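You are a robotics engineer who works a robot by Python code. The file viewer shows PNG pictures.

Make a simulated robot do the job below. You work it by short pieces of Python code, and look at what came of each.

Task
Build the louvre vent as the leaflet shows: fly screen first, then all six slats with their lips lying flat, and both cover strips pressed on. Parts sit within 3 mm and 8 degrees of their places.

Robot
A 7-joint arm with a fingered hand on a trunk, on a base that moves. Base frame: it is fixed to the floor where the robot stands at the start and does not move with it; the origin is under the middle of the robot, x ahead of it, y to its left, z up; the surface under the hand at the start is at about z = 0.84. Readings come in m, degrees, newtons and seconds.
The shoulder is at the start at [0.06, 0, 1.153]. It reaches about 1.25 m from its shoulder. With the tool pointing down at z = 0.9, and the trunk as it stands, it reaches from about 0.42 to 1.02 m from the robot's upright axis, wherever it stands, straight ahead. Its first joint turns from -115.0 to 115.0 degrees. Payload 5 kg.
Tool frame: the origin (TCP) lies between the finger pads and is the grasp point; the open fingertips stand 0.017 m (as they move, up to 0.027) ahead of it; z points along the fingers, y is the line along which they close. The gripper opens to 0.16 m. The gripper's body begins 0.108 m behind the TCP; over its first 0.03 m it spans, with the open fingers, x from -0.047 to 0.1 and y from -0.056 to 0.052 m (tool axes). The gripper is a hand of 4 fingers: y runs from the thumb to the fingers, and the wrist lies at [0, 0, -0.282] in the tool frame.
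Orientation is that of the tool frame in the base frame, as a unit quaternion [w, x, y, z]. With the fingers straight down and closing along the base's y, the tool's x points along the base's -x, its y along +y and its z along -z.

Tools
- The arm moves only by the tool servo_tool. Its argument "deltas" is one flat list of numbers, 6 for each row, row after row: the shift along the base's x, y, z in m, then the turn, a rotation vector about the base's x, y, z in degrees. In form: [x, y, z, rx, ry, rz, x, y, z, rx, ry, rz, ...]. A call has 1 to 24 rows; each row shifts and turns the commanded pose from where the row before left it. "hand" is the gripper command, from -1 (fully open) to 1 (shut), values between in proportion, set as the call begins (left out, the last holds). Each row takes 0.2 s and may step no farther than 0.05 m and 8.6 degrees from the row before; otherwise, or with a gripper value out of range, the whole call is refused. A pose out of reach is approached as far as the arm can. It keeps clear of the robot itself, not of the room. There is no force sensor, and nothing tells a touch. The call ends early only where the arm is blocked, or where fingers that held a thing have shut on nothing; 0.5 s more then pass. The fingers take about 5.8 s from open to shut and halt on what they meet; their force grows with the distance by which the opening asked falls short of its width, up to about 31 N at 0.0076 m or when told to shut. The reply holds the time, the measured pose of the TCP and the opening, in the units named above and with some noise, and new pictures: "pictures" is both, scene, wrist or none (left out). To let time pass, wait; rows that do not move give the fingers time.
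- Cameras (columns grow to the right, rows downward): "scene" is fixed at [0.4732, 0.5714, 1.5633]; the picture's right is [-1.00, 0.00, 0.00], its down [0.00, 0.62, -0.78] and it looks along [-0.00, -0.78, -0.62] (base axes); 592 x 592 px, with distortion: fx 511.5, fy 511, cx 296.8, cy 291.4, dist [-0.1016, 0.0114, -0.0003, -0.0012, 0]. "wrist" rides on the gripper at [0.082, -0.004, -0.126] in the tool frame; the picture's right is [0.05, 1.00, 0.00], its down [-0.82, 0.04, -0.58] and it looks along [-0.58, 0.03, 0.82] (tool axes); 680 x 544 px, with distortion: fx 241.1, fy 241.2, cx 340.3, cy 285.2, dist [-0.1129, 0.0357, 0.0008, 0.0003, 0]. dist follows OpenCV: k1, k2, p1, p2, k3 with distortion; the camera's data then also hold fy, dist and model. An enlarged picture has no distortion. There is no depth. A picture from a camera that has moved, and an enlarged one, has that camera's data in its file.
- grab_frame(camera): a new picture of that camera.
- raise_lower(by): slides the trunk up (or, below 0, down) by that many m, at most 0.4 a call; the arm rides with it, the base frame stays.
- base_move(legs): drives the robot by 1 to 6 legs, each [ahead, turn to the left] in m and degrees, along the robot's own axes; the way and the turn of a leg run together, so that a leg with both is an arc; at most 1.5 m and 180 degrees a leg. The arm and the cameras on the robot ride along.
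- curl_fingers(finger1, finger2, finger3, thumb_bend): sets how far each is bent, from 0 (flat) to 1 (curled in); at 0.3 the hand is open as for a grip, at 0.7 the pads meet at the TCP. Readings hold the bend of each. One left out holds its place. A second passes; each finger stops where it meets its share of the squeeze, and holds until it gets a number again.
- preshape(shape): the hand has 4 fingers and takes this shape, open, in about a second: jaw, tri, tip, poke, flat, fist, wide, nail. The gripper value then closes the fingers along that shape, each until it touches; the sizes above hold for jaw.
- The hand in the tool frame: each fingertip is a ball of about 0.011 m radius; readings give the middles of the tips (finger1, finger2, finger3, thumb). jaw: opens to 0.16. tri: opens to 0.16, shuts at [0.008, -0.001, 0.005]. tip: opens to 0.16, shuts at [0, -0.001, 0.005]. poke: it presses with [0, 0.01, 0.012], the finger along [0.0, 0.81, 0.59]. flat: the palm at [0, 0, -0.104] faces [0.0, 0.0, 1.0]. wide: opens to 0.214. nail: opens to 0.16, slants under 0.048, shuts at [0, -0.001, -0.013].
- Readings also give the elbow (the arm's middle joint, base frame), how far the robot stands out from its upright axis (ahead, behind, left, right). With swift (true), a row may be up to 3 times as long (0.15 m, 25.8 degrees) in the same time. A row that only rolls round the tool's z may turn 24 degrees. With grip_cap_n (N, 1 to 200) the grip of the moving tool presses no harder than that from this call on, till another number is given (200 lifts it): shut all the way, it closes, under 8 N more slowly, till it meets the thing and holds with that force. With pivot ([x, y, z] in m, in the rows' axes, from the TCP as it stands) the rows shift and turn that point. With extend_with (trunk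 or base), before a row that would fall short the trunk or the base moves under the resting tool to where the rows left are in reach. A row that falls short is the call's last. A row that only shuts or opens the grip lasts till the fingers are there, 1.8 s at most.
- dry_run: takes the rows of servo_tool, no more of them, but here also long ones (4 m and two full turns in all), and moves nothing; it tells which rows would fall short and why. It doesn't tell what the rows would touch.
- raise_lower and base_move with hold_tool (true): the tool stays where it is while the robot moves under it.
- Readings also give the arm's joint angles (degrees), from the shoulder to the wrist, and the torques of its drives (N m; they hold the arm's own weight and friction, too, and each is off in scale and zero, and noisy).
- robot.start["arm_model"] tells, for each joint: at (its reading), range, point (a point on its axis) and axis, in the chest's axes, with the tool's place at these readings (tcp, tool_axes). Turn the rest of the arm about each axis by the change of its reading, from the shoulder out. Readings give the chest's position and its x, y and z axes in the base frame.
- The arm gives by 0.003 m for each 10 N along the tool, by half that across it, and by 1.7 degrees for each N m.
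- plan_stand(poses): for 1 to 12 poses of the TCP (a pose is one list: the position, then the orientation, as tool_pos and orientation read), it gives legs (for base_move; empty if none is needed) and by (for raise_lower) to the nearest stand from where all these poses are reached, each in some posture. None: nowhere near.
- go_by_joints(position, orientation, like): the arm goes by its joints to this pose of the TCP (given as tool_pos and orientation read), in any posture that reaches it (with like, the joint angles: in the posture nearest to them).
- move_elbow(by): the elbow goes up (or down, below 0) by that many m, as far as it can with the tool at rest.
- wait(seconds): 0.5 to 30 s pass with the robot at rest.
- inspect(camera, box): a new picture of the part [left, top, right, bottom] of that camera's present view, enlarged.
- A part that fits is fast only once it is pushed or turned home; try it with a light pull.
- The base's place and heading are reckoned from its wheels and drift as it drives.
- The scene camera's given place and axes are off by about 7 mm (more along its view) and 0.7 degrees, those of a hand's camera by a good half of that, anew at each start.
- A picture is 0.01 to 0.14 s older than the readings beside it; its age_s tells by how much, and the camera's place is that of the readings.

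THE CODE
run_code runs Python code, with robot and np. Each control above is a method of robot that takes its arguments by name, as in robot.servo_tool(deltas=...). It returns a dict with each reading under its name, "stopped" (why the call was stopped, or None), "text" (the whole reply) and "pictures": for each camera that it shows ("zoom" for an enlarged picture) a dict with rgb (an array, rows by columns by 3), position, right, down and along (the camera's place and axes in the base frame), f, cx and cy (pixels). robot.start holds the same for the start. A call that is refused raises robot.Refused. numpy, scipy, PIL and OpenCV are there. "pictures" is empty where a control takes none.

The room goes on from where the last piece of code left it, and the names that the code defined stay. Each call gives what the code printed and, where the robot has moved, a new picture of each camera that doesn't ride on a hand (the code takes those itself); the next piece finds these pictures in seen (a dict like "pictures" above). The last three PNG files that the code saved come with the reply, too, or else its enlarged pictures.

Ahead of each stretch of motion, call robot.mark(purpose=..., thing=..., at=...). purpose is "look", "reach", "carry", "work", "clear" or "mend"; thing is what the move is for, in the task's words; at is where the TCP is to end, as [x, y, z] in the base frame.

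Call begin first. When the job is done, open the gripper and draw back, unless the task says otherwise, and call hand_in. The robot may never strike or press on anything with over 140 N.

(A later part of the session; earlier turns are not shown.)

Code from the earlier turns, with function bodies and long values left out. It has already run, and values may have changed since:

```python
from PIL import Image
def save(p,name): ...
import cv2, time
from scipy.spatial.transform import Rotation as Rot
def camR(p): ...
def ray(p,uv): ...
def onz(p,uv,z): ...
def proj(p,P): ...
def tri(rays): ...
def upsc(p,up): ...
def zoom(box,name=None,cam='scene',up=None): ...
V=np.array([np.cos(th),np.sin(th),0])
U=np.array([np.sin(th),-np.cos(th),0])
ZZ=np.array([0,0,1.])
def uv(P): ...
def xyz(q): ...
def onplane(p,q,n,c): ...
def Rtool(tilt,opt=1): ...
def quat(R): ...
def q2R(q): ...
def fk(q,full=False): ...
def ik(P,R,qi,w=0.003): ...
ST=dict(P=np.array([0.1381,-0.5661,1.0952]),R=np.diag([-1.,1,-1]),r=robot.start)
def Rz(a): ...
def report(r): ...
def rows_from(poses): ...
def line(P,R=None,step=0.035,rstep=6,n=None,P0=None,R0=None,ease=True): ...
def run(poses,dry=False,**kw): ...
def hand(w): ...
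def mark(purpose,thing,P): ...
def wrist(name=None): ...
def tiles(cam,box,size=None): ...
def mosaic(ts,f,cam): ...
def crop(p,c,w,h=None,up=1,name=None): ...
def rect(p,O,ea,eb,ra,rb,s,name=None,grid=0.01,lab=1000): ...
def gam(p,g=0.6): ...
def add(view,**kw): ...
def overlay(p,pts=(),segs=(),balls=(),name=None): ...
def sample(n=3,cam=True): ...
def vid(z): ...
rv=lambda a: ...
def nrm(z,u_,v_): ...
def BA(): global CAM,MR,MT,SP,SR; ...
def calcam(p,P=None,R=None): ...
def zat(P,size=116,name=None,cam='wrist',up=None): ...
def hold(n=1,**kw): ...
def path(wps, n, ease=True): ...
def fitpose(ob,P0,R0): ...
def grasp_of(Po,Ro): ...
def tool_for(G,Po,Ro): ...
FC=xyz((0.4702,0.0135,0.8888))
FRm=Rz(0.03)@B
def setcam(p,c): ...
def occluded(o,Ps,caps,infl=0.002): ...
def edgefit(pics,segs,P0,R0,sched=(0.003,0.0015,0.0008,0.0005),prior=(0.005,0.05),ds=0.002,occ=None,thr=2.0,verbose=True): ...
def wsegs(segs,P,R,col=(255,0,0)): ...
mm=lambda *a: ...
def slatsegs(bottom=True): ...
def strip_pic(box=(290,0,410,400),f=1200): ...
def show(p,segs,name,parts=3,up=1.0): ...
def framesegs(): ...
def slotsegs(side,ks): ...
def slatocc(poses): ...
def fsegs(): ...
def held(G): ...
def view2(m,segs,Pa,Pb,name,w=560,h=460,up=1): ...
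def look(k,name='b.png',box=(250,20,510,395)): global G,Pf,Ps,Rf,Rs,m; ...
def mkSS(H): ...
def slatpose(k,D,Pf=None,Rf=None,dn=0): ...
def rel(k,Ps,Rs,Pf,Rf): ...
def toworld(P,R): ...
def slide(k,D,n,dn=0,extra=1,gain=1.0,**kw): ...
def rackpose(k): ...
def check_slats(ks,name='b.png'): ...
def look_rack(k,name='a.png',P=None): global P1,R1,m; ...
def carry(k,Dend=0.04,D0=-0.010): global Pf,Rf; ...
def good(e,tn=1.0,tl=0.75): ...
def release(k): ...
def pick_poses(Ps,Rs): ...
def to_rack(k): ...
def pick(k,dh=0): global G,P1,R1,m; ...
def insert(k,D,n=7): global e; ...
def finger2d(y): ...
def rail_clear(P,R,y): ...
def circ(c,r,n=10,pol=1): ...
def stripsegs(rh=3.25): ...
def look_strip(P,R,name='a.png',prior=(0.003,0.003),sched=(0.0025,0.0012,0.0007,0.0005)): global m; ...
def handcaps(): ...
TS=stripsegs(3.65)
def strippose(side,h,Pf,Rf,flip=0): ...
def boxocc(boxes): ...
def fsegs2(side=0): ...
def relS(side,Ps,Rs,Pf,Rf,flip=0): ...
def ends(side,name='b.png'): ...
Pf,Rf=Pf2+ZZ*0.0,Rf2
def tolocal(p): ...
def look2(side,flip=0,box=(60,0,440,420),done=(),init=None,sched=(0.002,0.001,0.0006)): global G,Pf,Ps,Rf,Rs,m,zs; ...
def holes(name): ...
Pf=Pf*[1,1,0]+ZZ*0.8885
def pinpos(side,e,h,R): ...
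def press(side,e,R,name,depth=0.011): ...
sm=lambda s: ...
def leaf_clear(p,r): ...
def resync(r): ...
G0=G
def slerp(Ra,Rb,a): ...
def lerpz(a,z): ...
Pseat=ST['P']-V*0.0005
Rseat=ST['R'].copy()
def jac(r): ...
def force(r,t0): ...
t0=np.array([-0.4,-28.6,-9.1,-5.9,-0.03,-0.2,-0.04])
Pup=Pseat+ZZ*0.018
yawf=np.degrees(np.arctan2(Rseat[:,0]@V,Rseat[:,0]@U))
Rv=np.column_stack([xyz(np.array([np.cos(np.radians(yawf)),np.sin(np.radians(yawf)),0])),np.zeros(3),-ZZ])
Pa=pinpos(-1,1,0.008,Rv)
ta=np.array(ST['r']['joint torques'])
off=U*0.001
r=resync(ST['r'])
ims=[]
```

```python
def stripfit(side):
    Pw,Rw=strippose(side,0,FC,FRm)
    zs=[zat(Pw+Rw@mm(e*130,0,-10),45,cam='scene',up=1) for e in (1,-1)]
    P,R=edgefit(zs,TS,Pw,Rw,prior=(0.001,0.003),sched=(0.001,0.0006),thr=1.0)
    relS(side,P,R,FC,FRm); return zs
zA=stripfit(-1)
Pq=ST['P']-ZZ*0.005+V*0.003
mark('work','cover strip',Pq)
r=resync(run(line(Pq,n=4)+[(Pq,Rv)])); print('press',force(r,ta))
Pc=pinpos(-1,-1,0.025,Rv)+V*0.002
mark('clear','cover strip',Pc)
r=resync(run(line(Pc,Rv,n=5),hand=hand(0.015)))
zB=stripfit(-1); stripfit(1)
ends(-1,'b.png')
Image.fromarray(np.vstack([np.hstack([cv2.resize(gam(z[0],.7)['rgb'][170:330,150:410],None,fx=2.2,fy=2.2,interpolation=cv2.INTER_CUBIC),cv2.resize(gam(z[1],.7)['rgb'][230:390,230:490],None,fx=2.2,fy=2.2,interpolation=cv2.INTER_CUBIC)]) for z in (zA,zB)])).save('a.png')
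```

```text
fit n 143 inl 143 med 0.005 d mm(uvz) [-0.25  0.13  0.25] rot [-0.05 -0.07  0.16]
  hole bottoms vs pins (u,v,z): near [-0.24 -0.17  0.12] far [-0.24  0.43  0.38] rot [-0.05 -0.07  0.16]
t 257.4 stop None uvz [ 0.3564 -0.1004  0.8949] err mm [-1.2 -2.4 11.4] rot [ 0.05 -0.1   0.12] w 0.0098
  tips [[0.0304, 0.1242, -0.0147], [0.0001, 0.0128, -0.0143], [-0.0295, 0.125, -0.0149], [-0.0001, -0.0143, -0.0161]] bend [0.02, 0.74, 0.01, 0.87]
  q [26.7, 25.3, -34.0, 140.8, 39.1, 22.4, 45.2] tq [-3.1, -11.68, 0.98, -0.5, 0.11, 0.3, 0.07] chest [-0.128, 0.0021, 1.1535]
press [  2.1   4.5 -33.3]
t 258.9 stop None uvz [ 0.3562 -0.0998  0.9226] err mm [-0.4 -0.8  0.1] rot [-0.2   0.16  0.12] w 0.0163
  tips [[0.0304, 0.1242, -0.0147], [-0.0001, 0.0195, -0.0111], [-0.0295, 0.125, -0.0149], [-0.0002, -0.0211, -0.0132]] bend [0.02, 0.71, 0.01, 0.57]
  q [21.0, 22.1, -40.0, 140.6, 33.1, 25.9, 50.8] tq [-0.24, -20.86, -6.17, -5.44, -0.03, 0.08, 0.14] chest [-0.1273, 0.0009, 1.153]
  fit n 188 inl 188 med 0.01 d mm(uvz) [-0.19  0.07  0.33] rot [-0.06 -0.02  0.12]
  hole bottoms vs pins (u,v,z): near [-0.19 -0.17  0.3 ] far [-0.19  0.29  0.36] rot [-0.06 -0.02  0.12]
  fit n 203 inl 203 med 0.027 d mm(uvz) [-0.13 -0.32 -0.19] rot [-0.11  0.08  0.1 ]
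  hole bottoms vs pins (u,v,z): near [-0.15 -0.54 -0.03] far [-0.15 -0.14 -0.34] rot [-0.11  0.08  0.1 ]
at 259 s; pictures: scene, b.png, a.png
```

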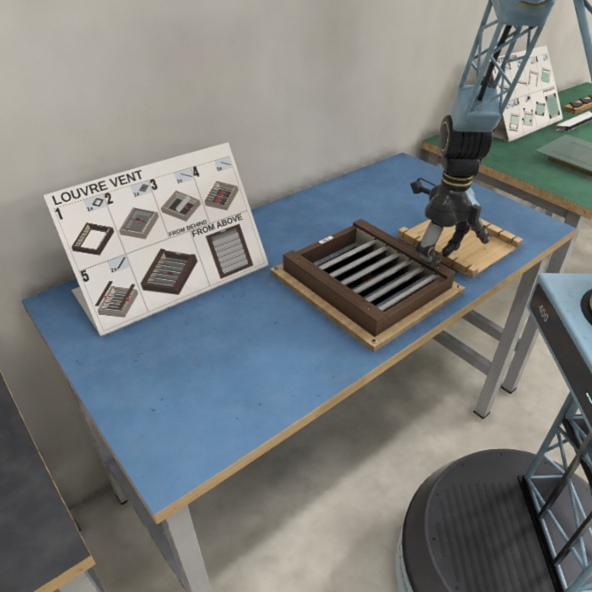

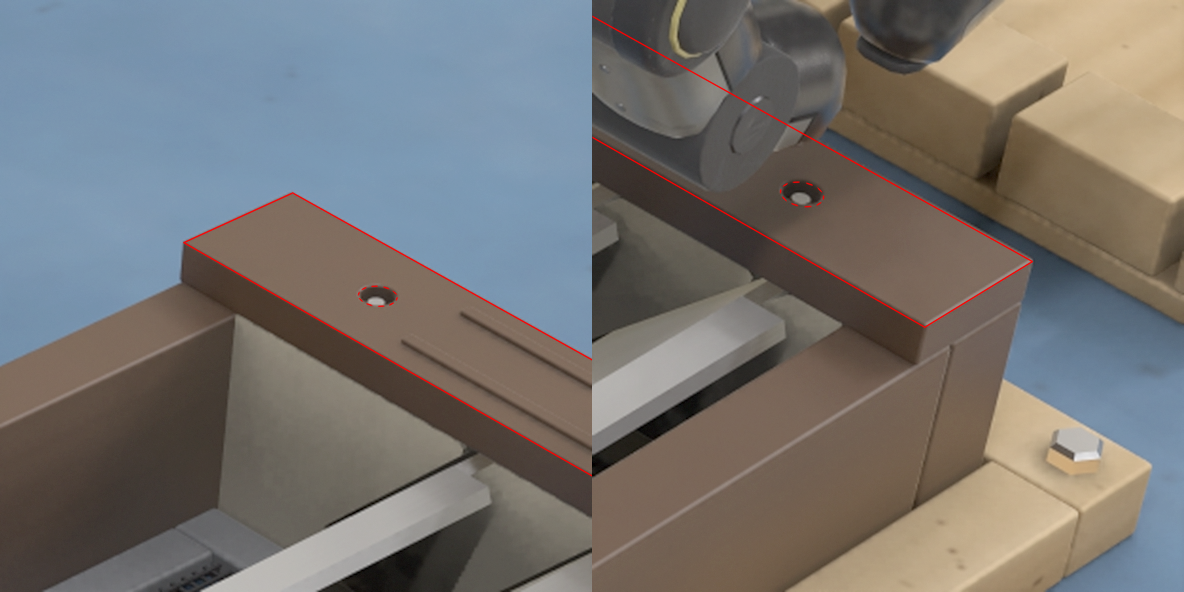

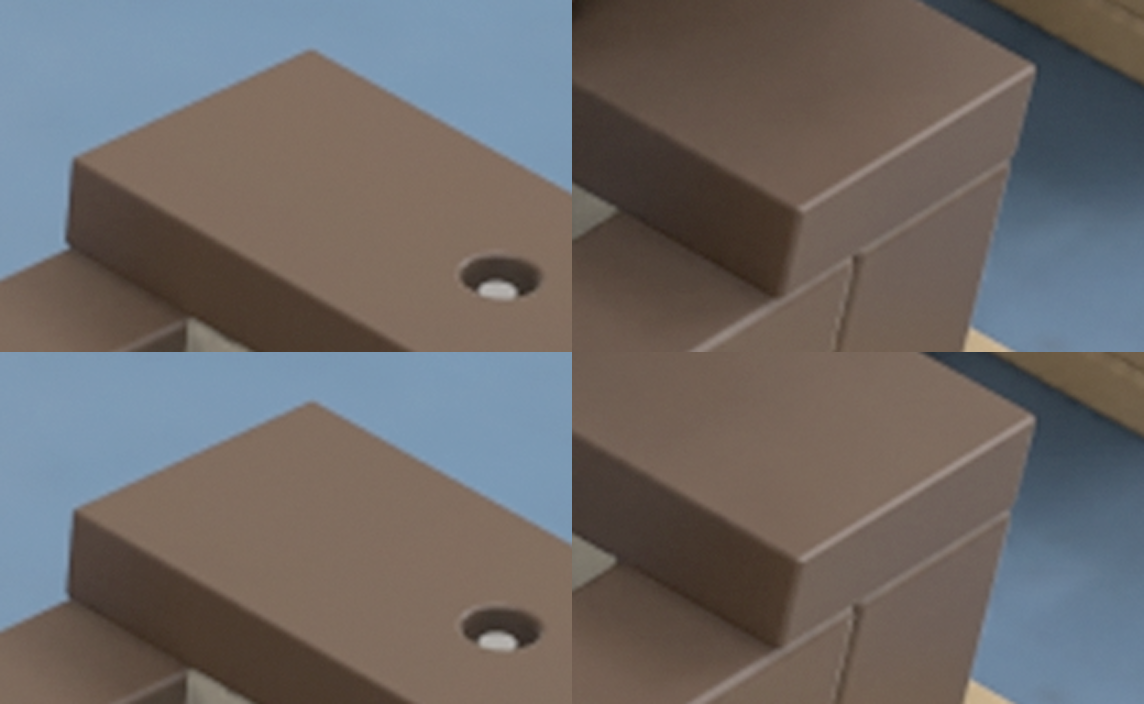

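```python
PT,RT=tool_for(G0,*strippose(1,0,Pf,Rf)); 
RT=Rv@Rot.from_rotvec([-6.5,0,0],degrees=True).as_matrix()
PT=PT+U*0.011; PT[2]=0.8945
print(uv(PT),uv(RT[:,1]))
Ph=PT+ZZ*0.016
mark('reach','cover strip',Ph)
a=ST['P'].copy(); ps=[]
for s in np.arange(1,11)/10:
    k=0.4*s+0.6*(3*s*s-2*s**3)
    ps.append((a+(Ph-a)*k+ZZ*0.014*abs(np.sin(np.pi*s))**0.8,slerp(Rv,RT,k)))
r=resync(run(ps+[ps[-1]],hand=hand(0.038)))
tb=np.array(r['joint torques'])
Pw,Rw=strippose(1,0,Pf,Rf)
Pw,Rw=look_strip(Pw,Rw,'a.png'); print(uv(Pw),uv(Rw[:,0]),uv(Rw[:,2]))
wrist('c.png');
```

```text
[0.4768 0.1244 0.8945] [ 0.0013 -0.9936  0.1132]
t 261.4 stop None uvz [0.477  0.1211 0.9109] err mm [ 0.2 -3.3  0.4] rot [-0.16  0.17 -0.09] w 0.0365
  tips [[0.0304, 0.1242, -0.0147], [0.0004, 0.0295, -0.0112], [-0.0295, 0.125, -0.0149], [-0.0002, -0.0318, -0.0144]] bend [0.02, 0.65, 0.01, 0.5]
  q [-6.2, 37.9, -43.2, 119.3, 31.3, 37.8, 83.3] tq [-0.08, -30.96, -11.28, -6.77, -0.07, -0.16, 0.03] chest [-0.1273, 0.0009, 1.1531]
tiles 4 uniq 1 pos sd mm [0. 0. 0.] rot sd [0. 0. 0.]
  fit n 248 inl 234 med 0.038 d mm(uvz) [1.06 0.27 0.03] rot [-0.18 -0.16 -0.01]
[0.4668 0.1264 0.8983] [1.     0.0034 0.0037] [-0.0037  0.0011  1.    ]
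at 261 s; pictures: scene, a.png, c.png
```

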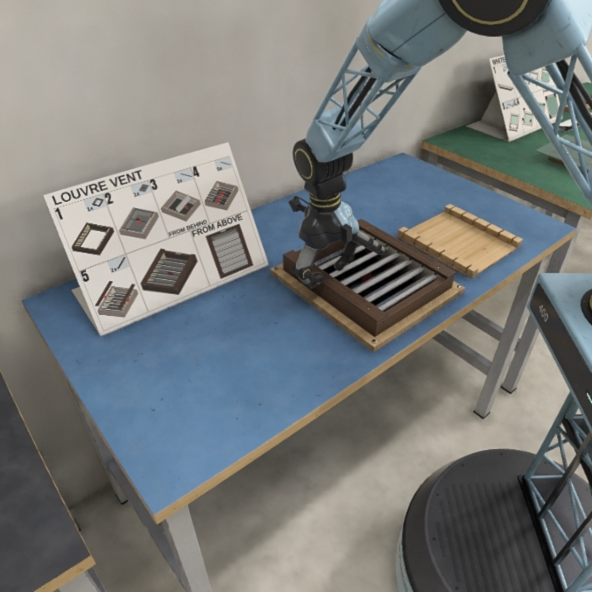

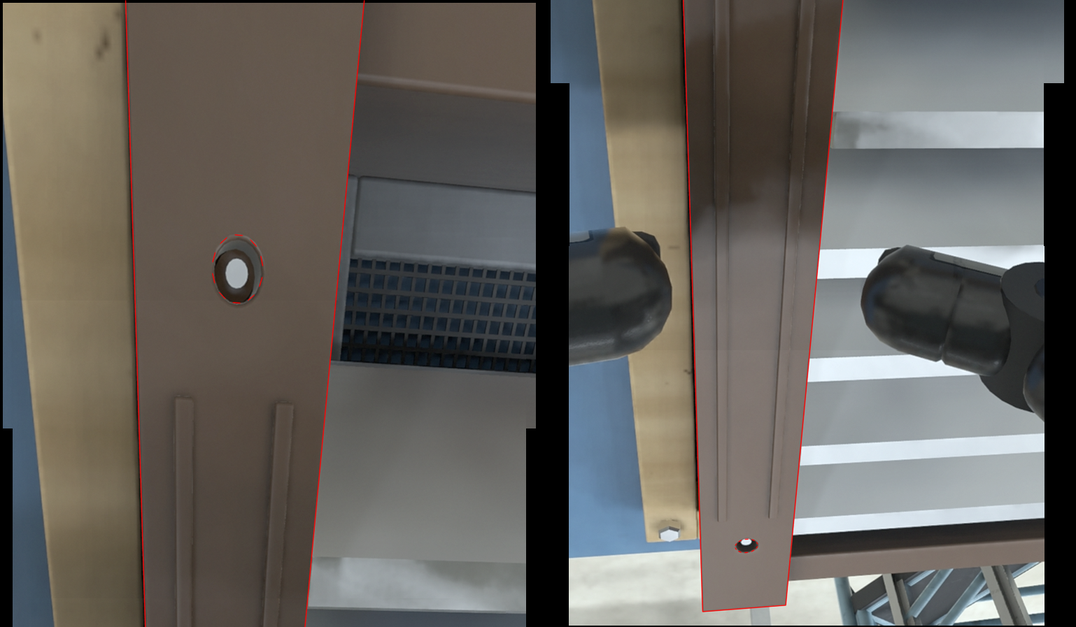

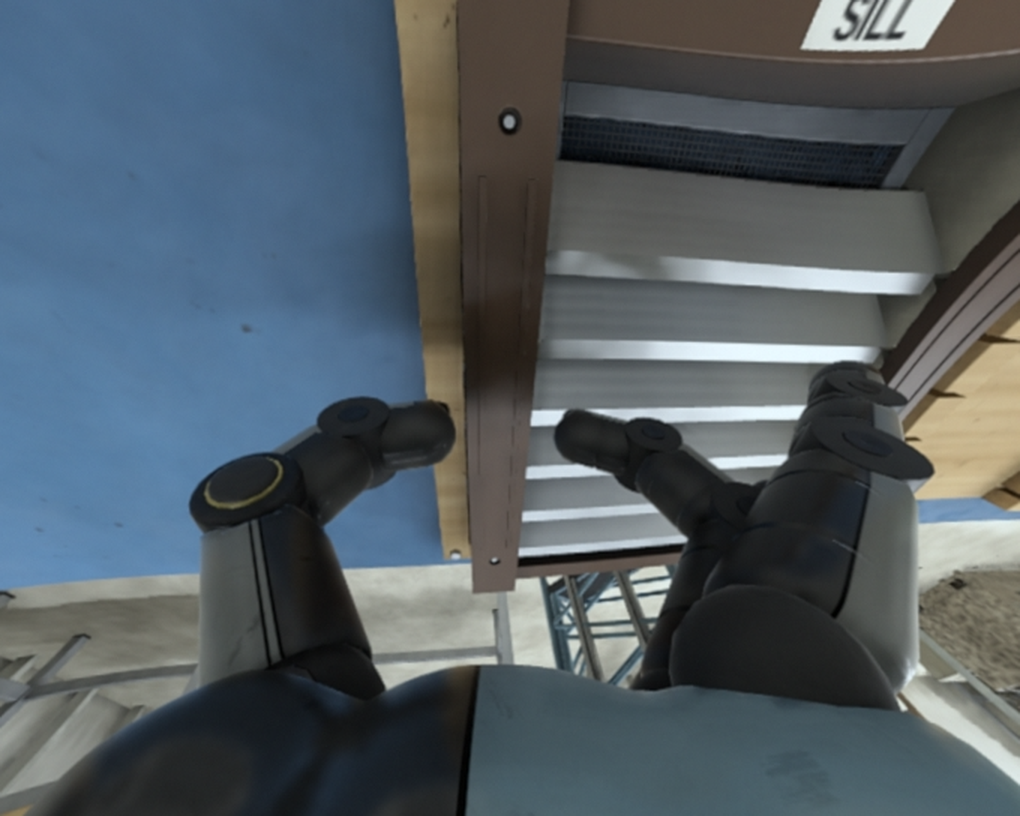

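```python
z1A=stripfit(1)
PT=PT-V*0.0003
mark('reach','cover strip',PT)
r=resync(run(line(PT,RT,n=4))); tb2=np.array(r['joint torques']); print(force(r,tb))
tb=(tb+tb2)/2
if not r['stopped']:
    mark('work','cover strip',PT-ZZ*0.0125)
    r=resync(run([(PT,RT)]*2+line(PT-ZZ*0.0125,RT,n=7)+[(PT-ZZ*0.0125,RT)],hand=1.0)); print('press',force(r,tb))
zs_=zat(PT-V*0.04+ZZ*0.005,110,None,cam='scene',up=1.7); Image.fromarray(gam(zs_,.6)['rgb']).save('c.png')
wrist('a.png');
```

```text
fit n 140 inl 140 med 0.018 d mm(uvz) [-0.09 -0.38 -0.24] rot [-0.03  0.07  0.11]
  hole bottoms vs pins (u,v,z): near [-0.1  -0.6  -0.11] far [-0.1  -0.16 -0.37] rot [-0.02  0.07  0.11]
t 262.7 stop None uvz [0.4758 0.1231 0.8957] err mm [-1.  -1.   1.2] rot [-0.16  0.17 -0.09] w 0.0365
  tips [[0.0304, 0.1242, -0.0147], [0.0004, 0.0295, -0.0112], [-0.0295, 0.125, -0.0149], [-0.0002, -0.0318, -0.0144]] bend [0.02, 0.65, 0.01, 0.5]
  q [-5.0, 39.1, -41.7, 119.4, 32.6, 36.4, 82.4] tq [-0.17, -31.2, -11.24, -5.2, -0.11, -0.09, 0.03] chest [-0.1273, 0.001, 1.1531]
[-0.7 -0.6 -0.8]
t 265.8 stop None uvz [0.4771 0.1224 0.8914] err mm [ 0.3 -1.6  9.4] rot [ 0.08 -0.35 -0.06] w 0.0249
  tips [[0.0295, 0.0997, 0.0025], [0.0007, 0.0214, -0.0136], [-0.0301, 0.1064, -0.0008], [0.0001, -0.0254, -0.0164]] bend [0.22, 0.71, 0.16, 0.53]
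  q [-4.7, 39.3, -41.2, 119.4, 33.1, 35.7, 82.0] tq [-0.12, -19.71, -4.39, -1.47, 0.2, -0.57, 0.04] chest [-0.128, 0.0015, 1.1531]
press [  2.1   0.3 -26.8]
at 266 s; pictures: scene, c.png, a.png
```

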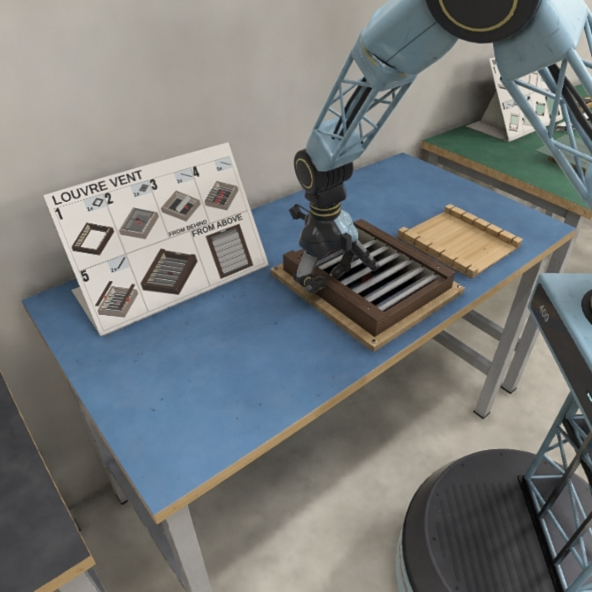

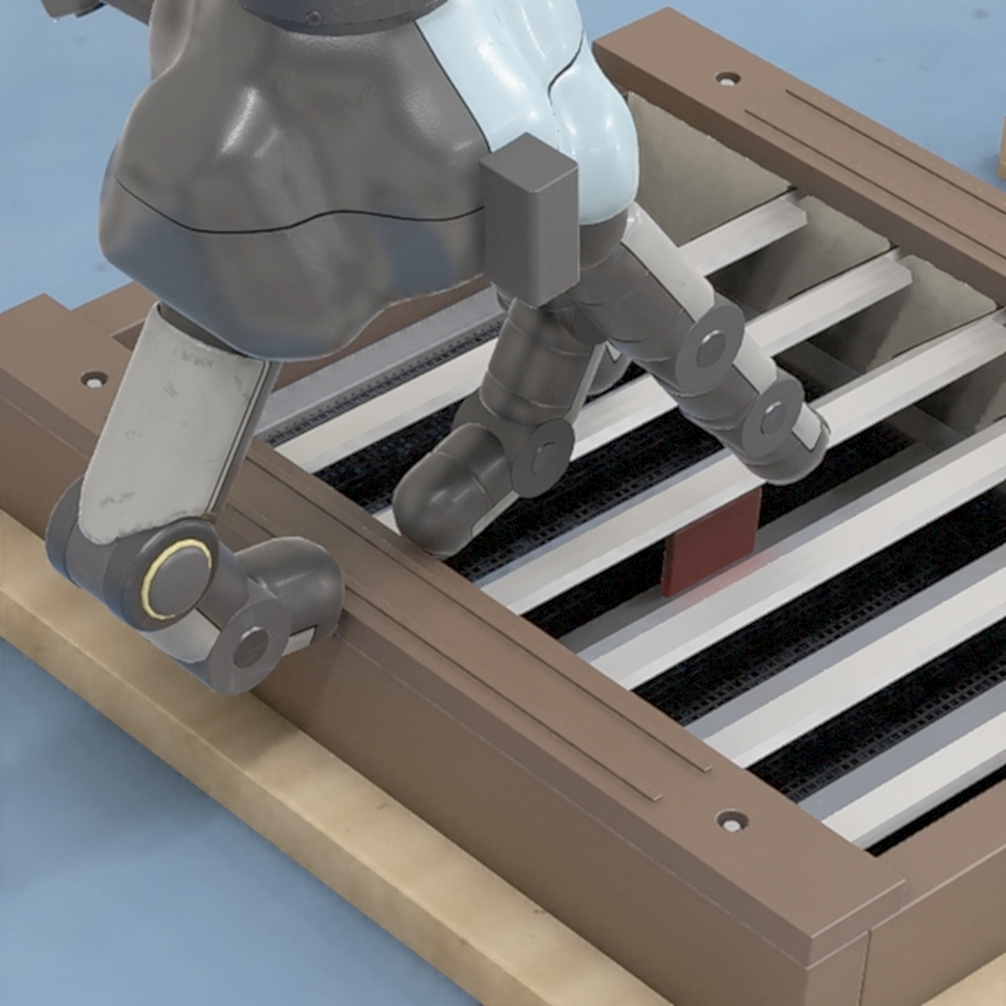

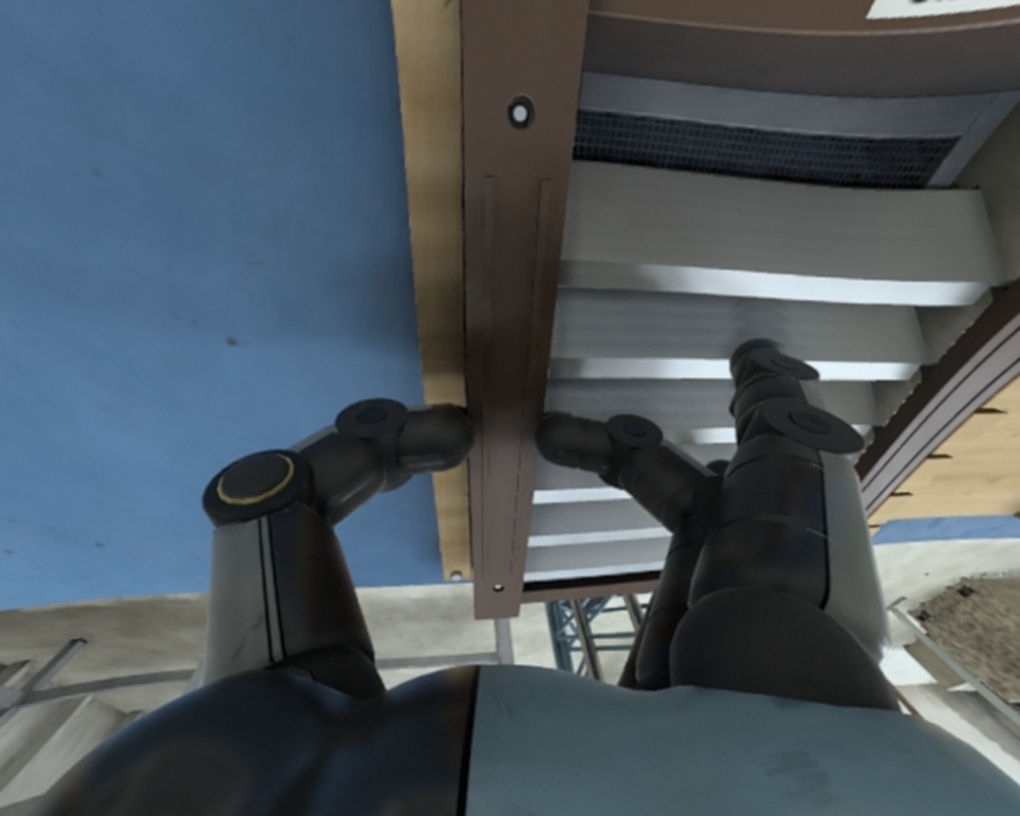

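```python
Pd=ST['P']-ZZ*0.002; Pp=PT+ZZ*0.001
mark('work','cover strip',Pp)
r=resync(run([(Pd+ZZ*0.001,RT),(Pd,RT),(Pd,RT),(Pd,RT)]+line(Pp,RT,n=7,P0=Pd)+[(Pp,RT)])); print('pull',force(r,tb))
stripfit(1); ends(1,'b.png')
zs_=zat(PT+ZZ*0.005,50,None,cam='scene',up=1.5); Image.fromarray(gam(zs_,.6)['rgb']).save('c.png')
```

```text
t 268.3 stop None uvz [0.4767 0.1224 0.8934] err mm [-0.1 -1.7 -2.1] rot [-0.07 -0.04 -0.08] w 0.0195
  tips [[0.0295, 0.0997, 0.0025], [-0.001, 0.0204, -0.0115], [-0.0301, 0.1064, -0.0008], [0.0003, -0.0248, -0.0141]] bend [0.22, 0.71, 0.16, 0.54]
  q [-5.0, 39.1, -41.6, 119.4, 32.6, 36.2, 82.3] tq [-0.31, -30.8, -11.58, -5.13, -0.33, 0.73, -0.03] chest [-0.1267, 0.0008, 1.1526]
pull [-2.9 -0.7  2.2]
  fit n 171 inl 171 med 0.023 d mm(uvz) [-0.05 -0.42 -0.3 ] rot [-0.01  0.07  0.12]
  hole bottoms vs pins (u,v,z): near [-0.06 -0.64 -0.17] far [-0.06 -0.19 -0.43] rot [-0.01  0.07  0.12]
at 268 s; pictures: scene, b.png, c.png
```

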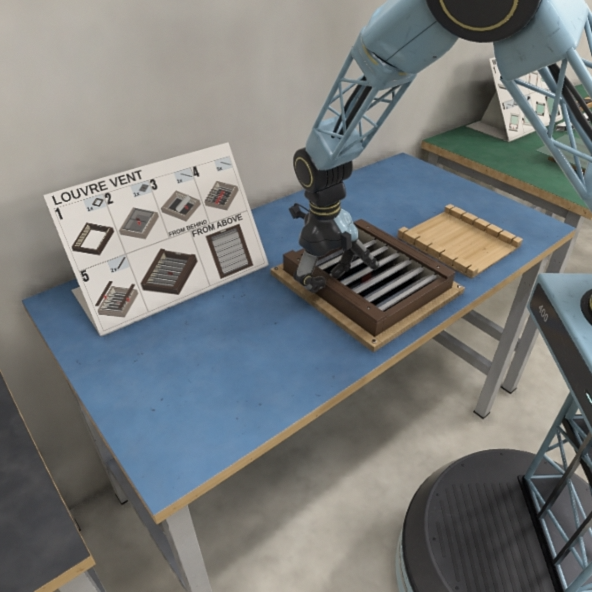

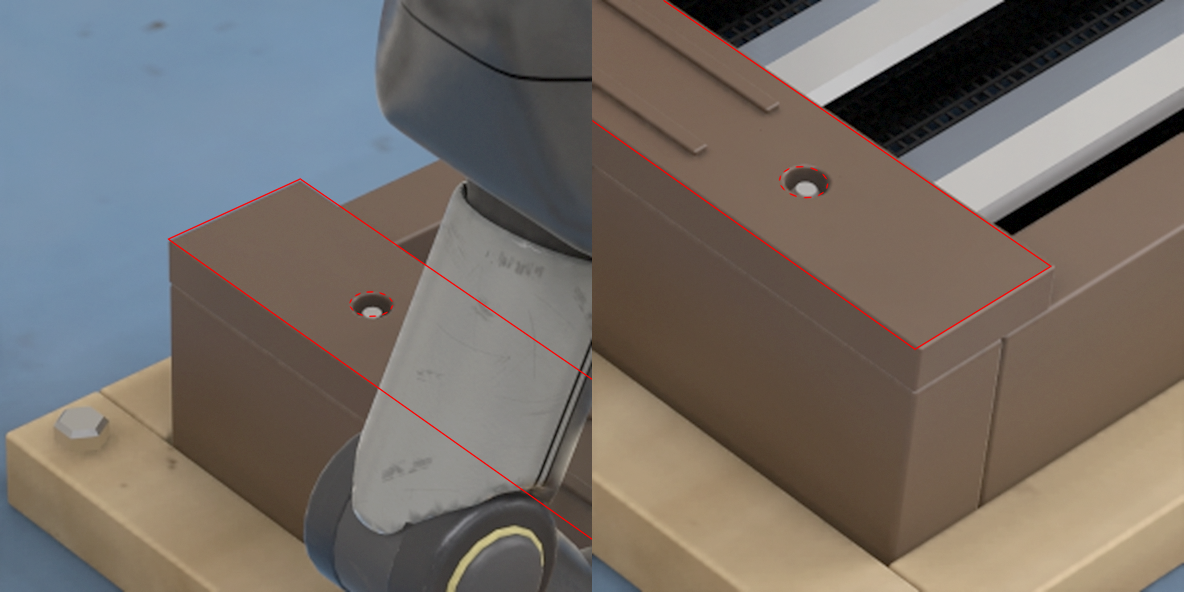

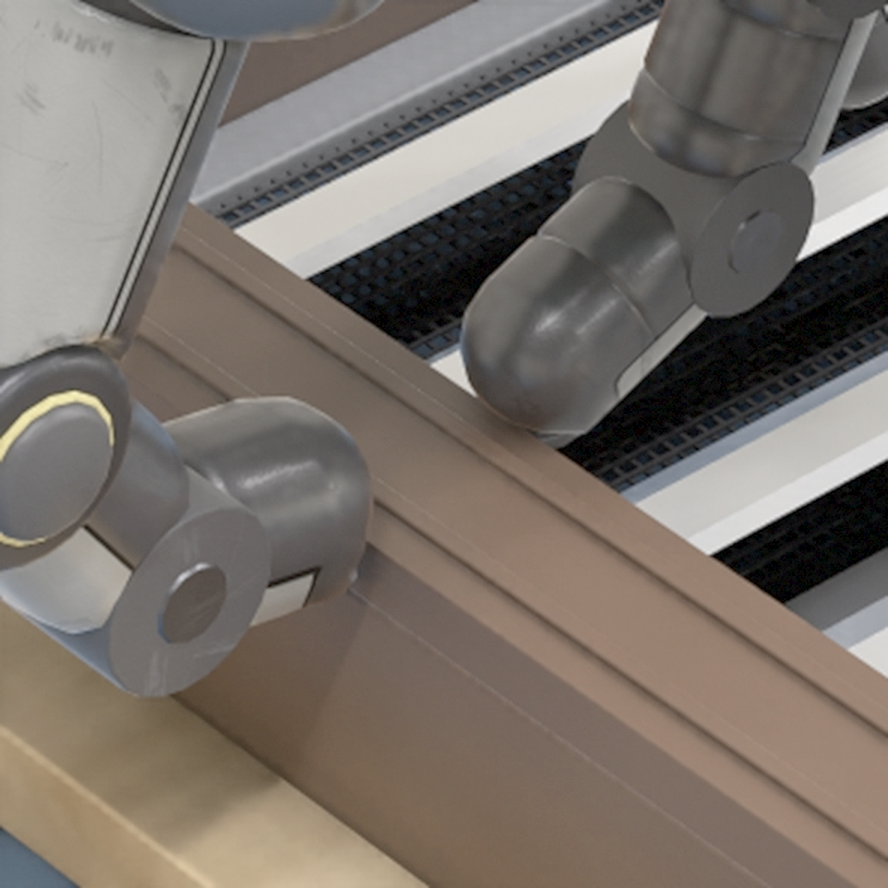

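```python
Pp=ST['P']+ZZ*0.0018+U*0.0006
mark('work','cover strip',Pp)
r=resync(run(line(Pp,RT,n=2)+[(Pp,RT)])); print('pull',force(r,tb))
stripfit(1); ends(1,'b.png')
zs_=zat(PT+ZZ*0.005,50,None,cam='scene',up=1.5); Image.fromarray(gam(zs_,.6)['rgb']).save('c.png')
```

```text
t 269.1 stop None uvz [0.4772 0.1216 0.8951] err mm [-0.2 -2.5 -2.2] rot [-0.11  0.06 -0.09] w 0.0181
  tips [[0.03, 0.0981, 0.0027], [-0.001, 0.0204, -0.0115], [-0.0299, 0.1027, 0.0016], [0.0003, -0.0248, -0.0141]] bend [0.24, 0.71, 0.18, 0.54]
  q [-5.0, 39.0, -41.7, 119.4, 32.6, 36.4, 82.4] tq [-0.17, -33.18, -13.24, -6.29, -0.23, -0.25, 0.04] chest [-0.1266, 0.0008, 1.1526]
pull [ 0.1 -0.9  4.5]
  fit n 171 inl 171 med 0.026 d mm(uvz) [-0.07 -0.39 -0.27] rot [-0.03  0.06  0.12]
  hole bottoms vs pins (u,v,z): near [-0.08 -0.62 -0.15] far [-0.08 -0.17 -0.39] rot [-0.03  0.06  0.12]
at 269 s; pictures: scene, b.png, c.png
```

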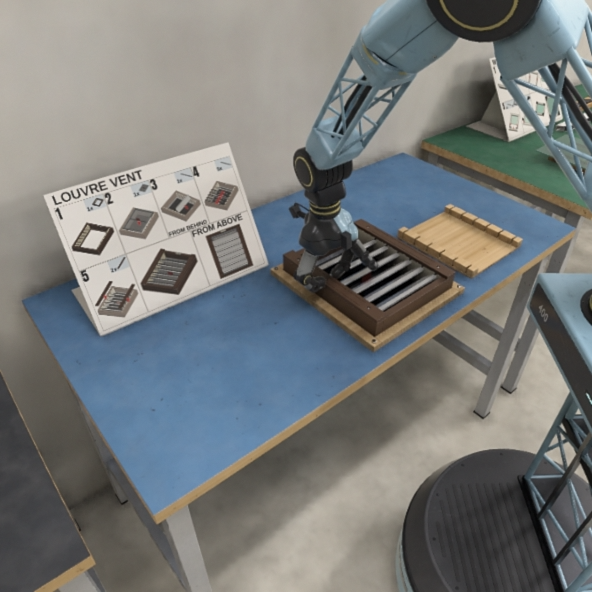

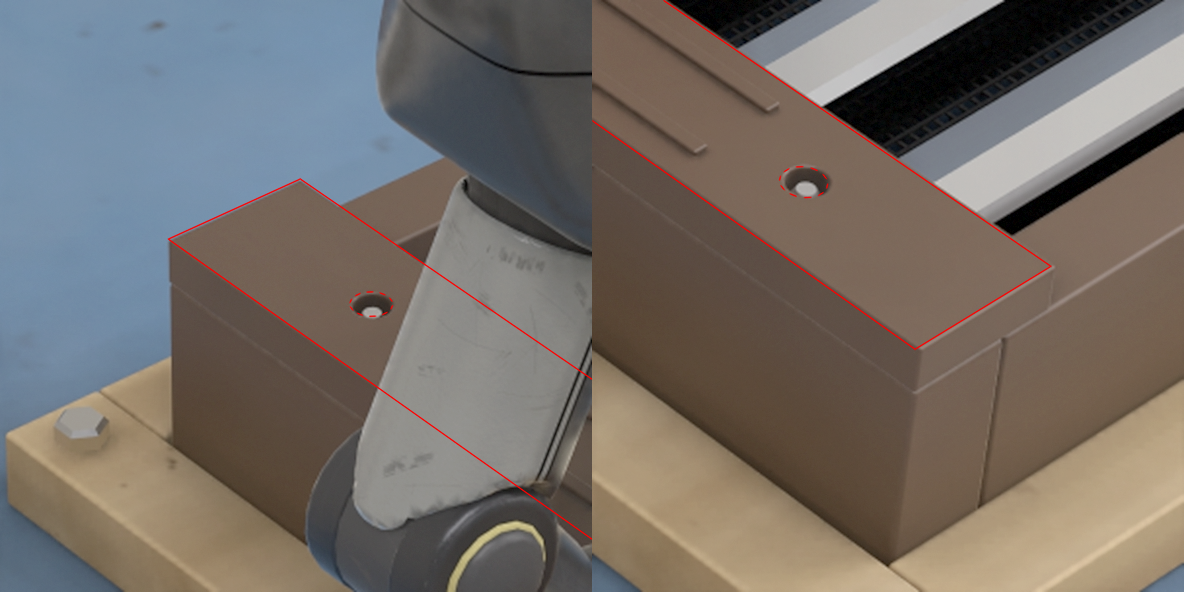

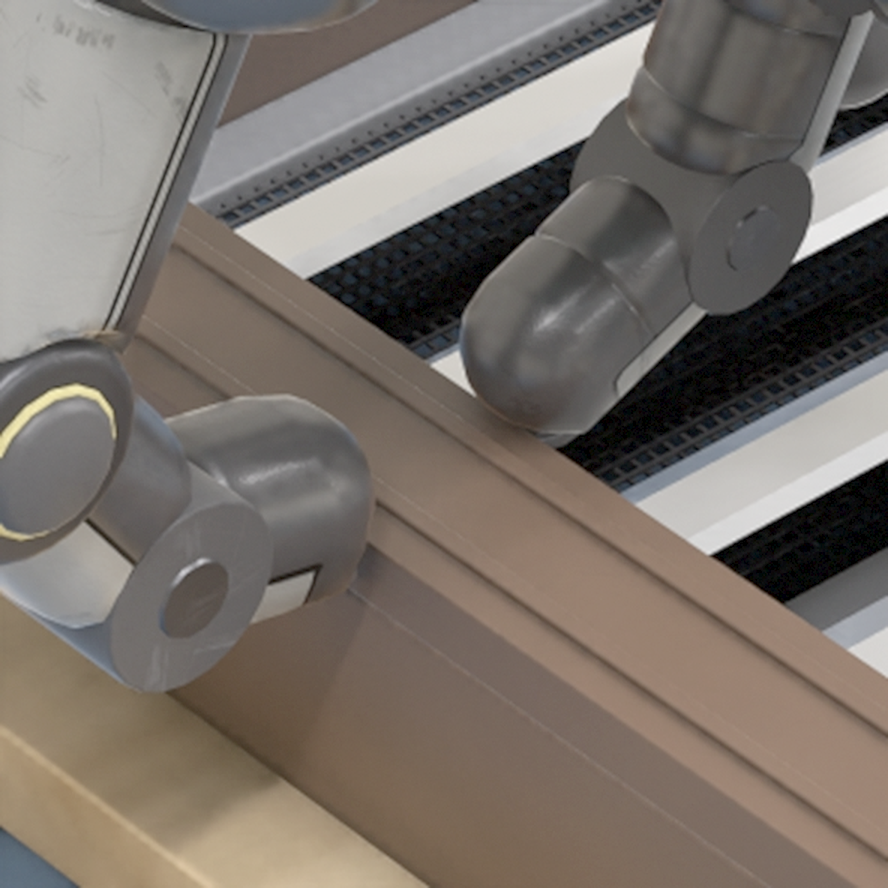

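```python
P0=ST['P'].copy(); Pend=P0+ZZ*0.17-V*0.02
mark('clear','cover strip',Pend)
r=resync(run([(P0+ZZ*h,RT) for h in (-0.0012,-0.0015,-0.0015,-0.0015,-0.001,0.003,0.012,0.026)],hand=hand(0.042)))
if not r['stopped']:
    r=resync(run(line(Pend,Rv,n=10),hand=-1.0,grip_cap_n=200))
    r=robot.wait(seconds=2.5); report(r)
stripfit(1); stripfit(-1)
z=check_slats(range(6),'a.png')
zl=mosaic(tiles('scene',[35,135,280,340]),2400,'scene'); Image.fromarray(zl['rgb']).save('b.png')
wrist('c.png');
```

```text
t 271.2 stop None uvz [0.4758 0.1217 0.9224] err mm [-1.6 -2.4 -0.9] rot [-0.17 -0.09 -0.08] w 0.041
  tips [[0.0305, 0.1253, -0.0152], [-0.0003, 0.0329, -0.0114], [-0.03, 0.1246, -0.0154], [0.0, -0.0336, -0.0141]] bend [0.01, 0.64, 0.01, 0.5]
  q [-6.9, 36.8, -44.2, 119.2, 30.3, 38.8, 83.9] tq [-0.13, -29.75, -11.13, -6.52, -0.2, 0.07, -0.01] chest [-0.1266, 0.0008, 1.1527]
t 273.6 stop None uvz [0.4771 0.1019 1.0668] err mm [-0.2 -2.2 -0.5] rot [-0.1  -0.05 -0.14] w 0.1591
  tips [[0.0305, 0.1253, -0.0152], [0.0001, 0.0905, 0.0058], [-0.03, 0.1246, -0.0154], [0.0005, -0.0914, 0.0046]] bend [0.01, 0.3, 0.01, 0.31]
  q [-9.8, 22.1, -52.1, 116.9, 22.2, 51.3, 85.8] tq [0.1, -23.09, -8.11, -8.66, -0.03, 0.16, -0.01] chest [-0.1267, 0.0009, 1.1527]
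t 276.1 stop None uvz [0.4772 0.1018 1.0667] err mm [-0.2 -2.3 -0.6] rot [-0.1  -0.05 -0.14] w 0.1596
  tips [[0.0305, 0.1253, -0.0152], [0.0001, 0.0905, 0.0058], [-0.03, 0.1246, -0.0154], [-0.0006, -0.0934, 0.0046]] bend [0.01, 0.3, 0.01, 0.3]
  q [-9.8, 22.1, -52.1, 116.9, 22.2, 51.3, 85.8] tq [-0.57, -23.41, -7.98, -9.01, -0.06, 0.0, 0.03] chest [-0.1268, 0.0009, 1.1527]
  fit n 202 inl 202 med 0.025 d mm(uvz) [-0.11 -0.35 -0.21] rot [-0.1   0.08  0.1 ]
  hole bottoms vs pins (u,v,z): near [-0.13 -0.57 -0.06] far [-0.13 -0.16 -0.36] rot [-0.1   0.08  0.1 ]
  fit n 206 inl 206 med 0.01 d mm(uvz) [-0.19  0.09  0.34] rot [-0.04 -0.01  0.1 ]
  hole bottoms vs pins (u,v,z): near [-0.19 -0.12  0.32] far [-0.19  0.28  0.36] rot [-0.04 -0.01  0.1 ]
tiles 4 uniq 1 pos sd mm [0. 0. 0.] rot sd [0. 0. 0.]
tiles 9 uniq 1 pos sd mm [0. 0. 0.] rot sd [0. 0. 0.]
at 276 s; pictures: scene, a.png, b.png, c.png
```

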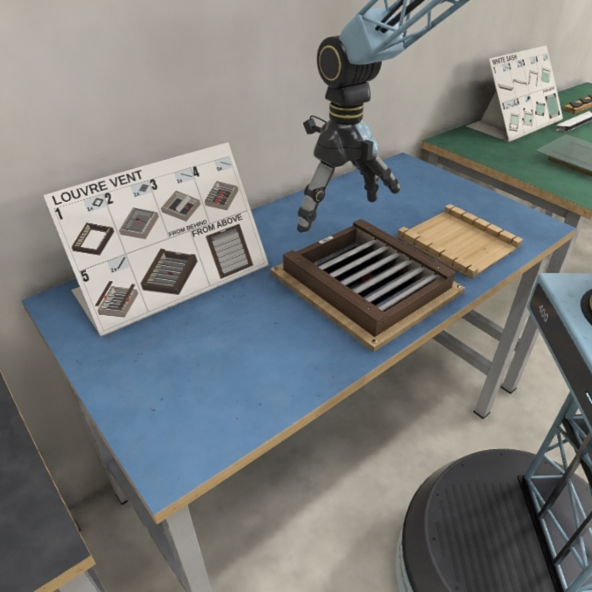

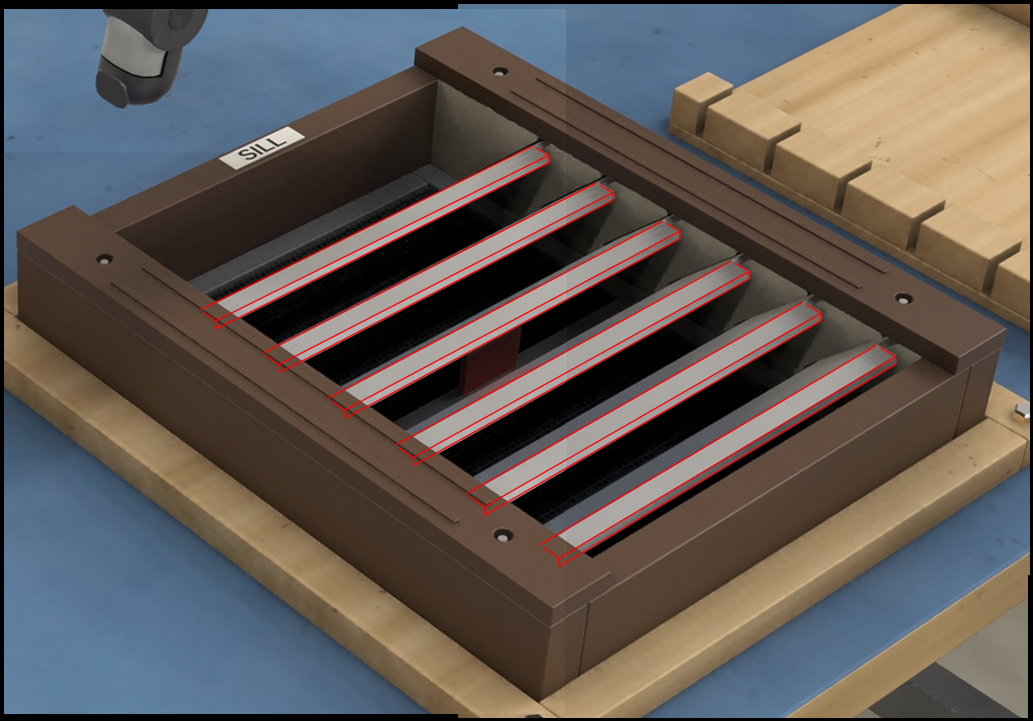

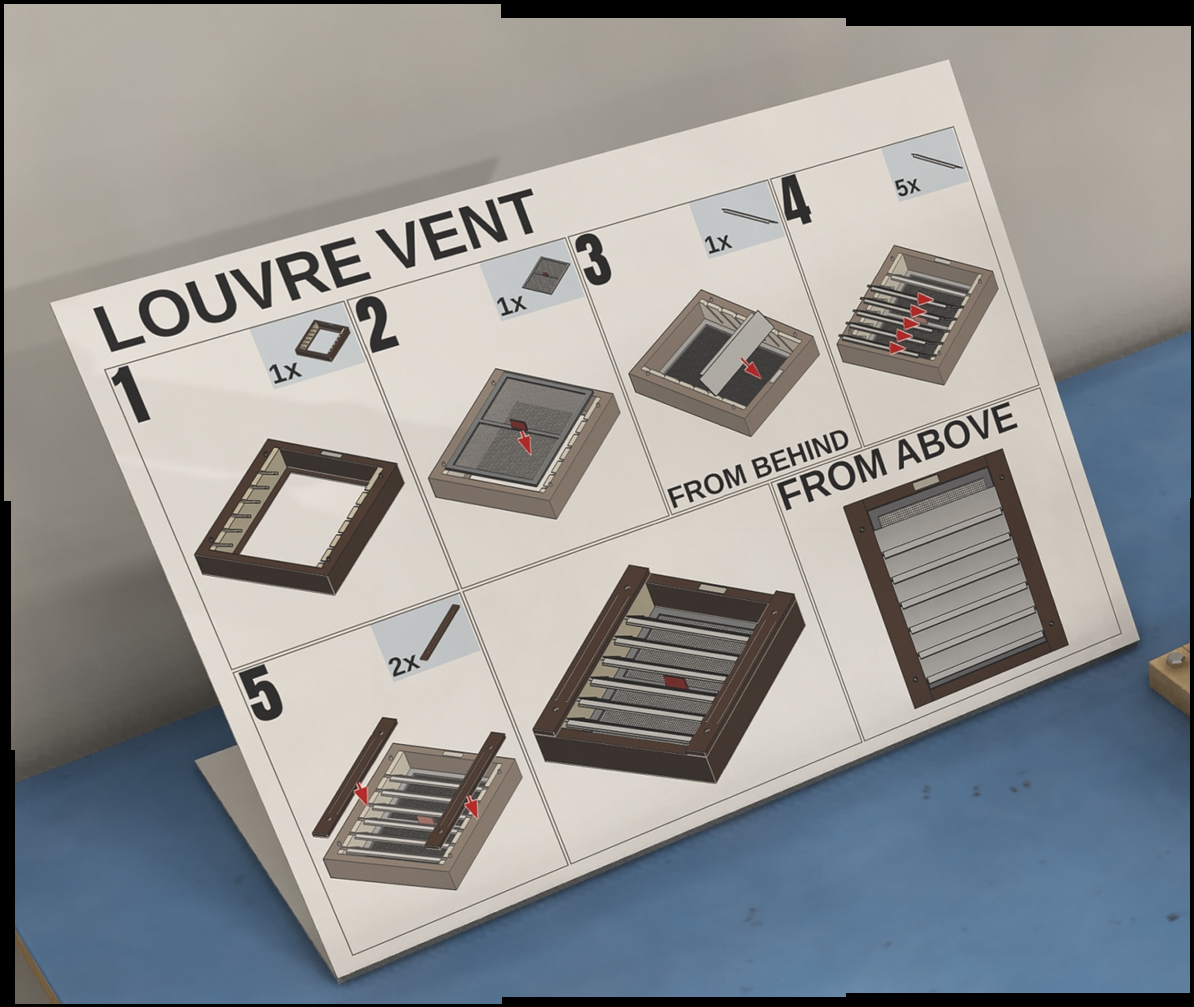

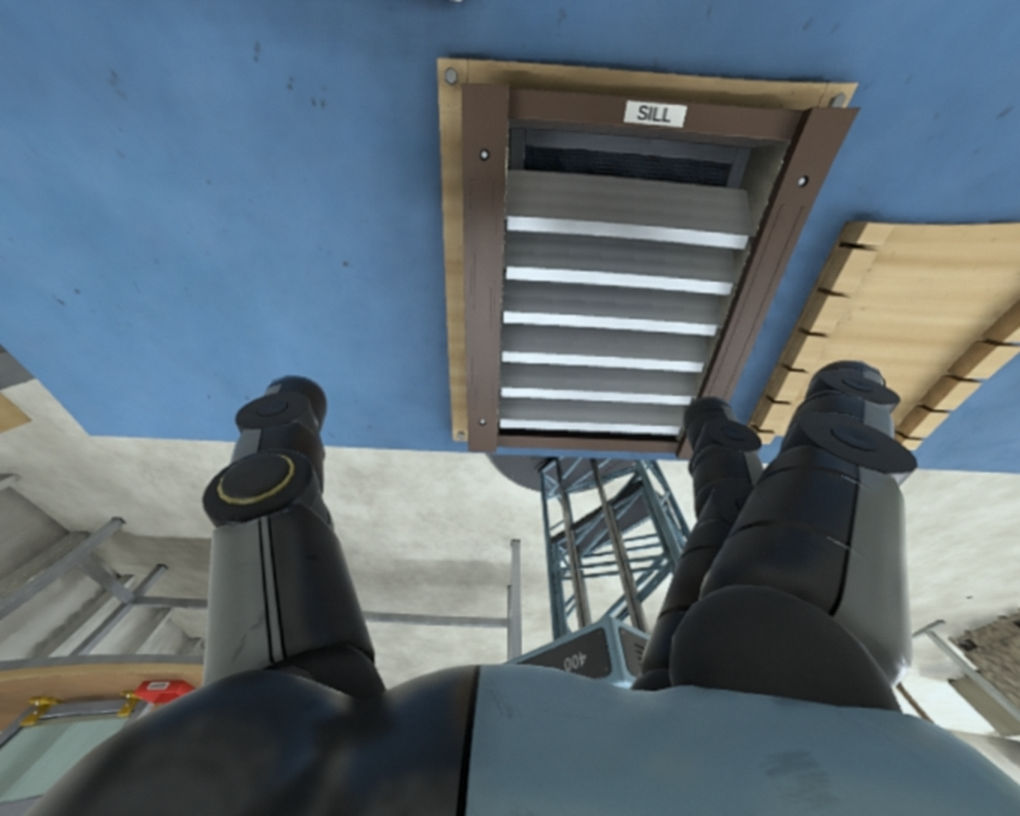

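```python
ims=[]
for k in range(6):
    P,R=slatpose(k,0.04985)
    Pc=P-V*0.088-U*0.003
    z=zat(Pc,30,cam='scene',up=1); z=crop(z,proj(z,Pc),380,320,up=1)
    ims.append(overlay(gam(z,.7),segs=wsegs([s for s in slatsegs(False) if abs(s[0][1])<0.096 and abs(s[1][1])<0.096],P,R)))
    print(k,'px per mm',round(z['f']/np.linalg.norm(Pc-z['position'])/1000,1))
Image.fromarray(np.vstack([np.hstack(ims[:3]),np.hstack(ims[3:])])).save('a.png')
now=robot.grab_frame(camera='scene')['pictures']['scene']['rgb']
Image.fromarray(np.hstack([robot.start['pictures']['scene']['rgb'],now])).save('b.png')
```

```text
0 px per mm 5.9
1 px per mm 6.0
2 px per mm 6.1
3 px per mm 6.1
4 px per mm 6.2
5 px per mm 6.3
at 276 s; pictures: a.png, b.png
```

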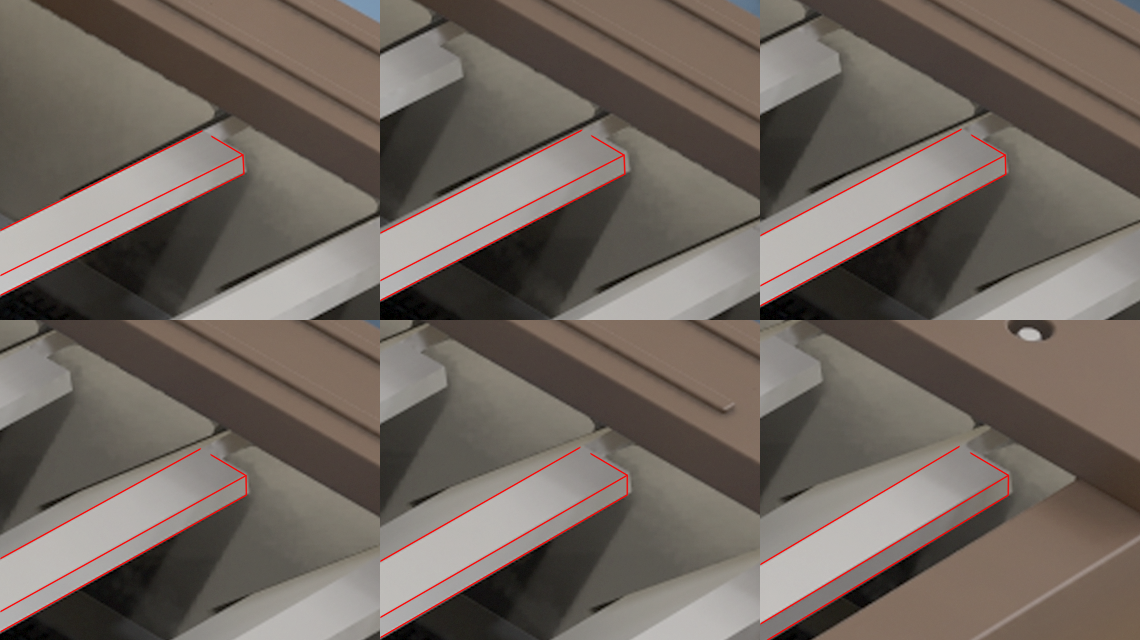

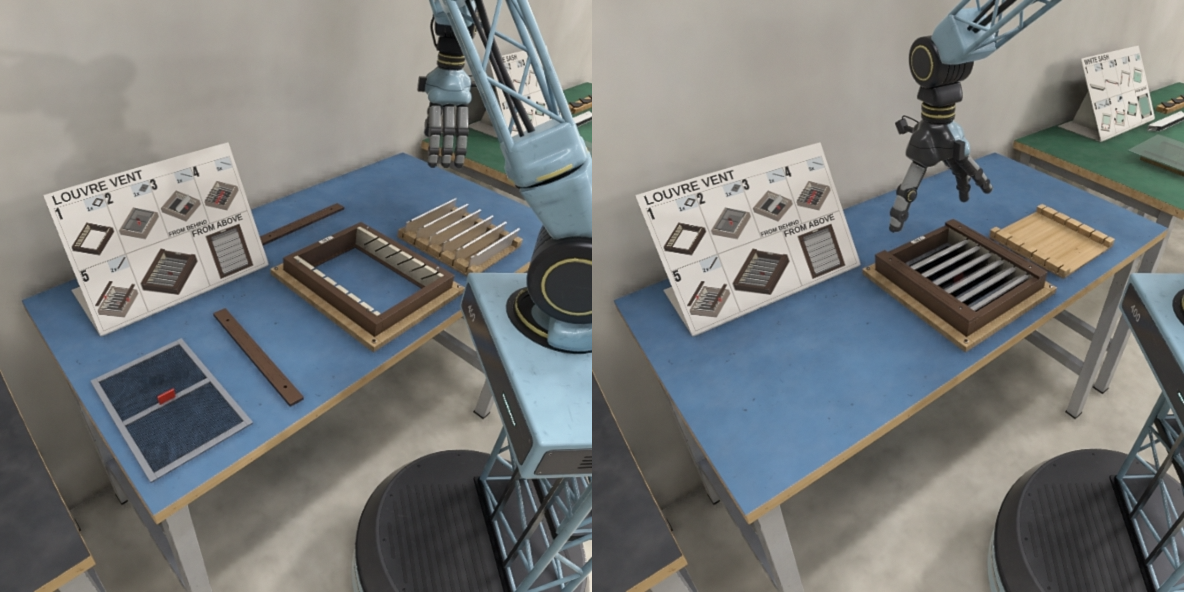

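Request:
hand_in()

```text
Handed in.
```

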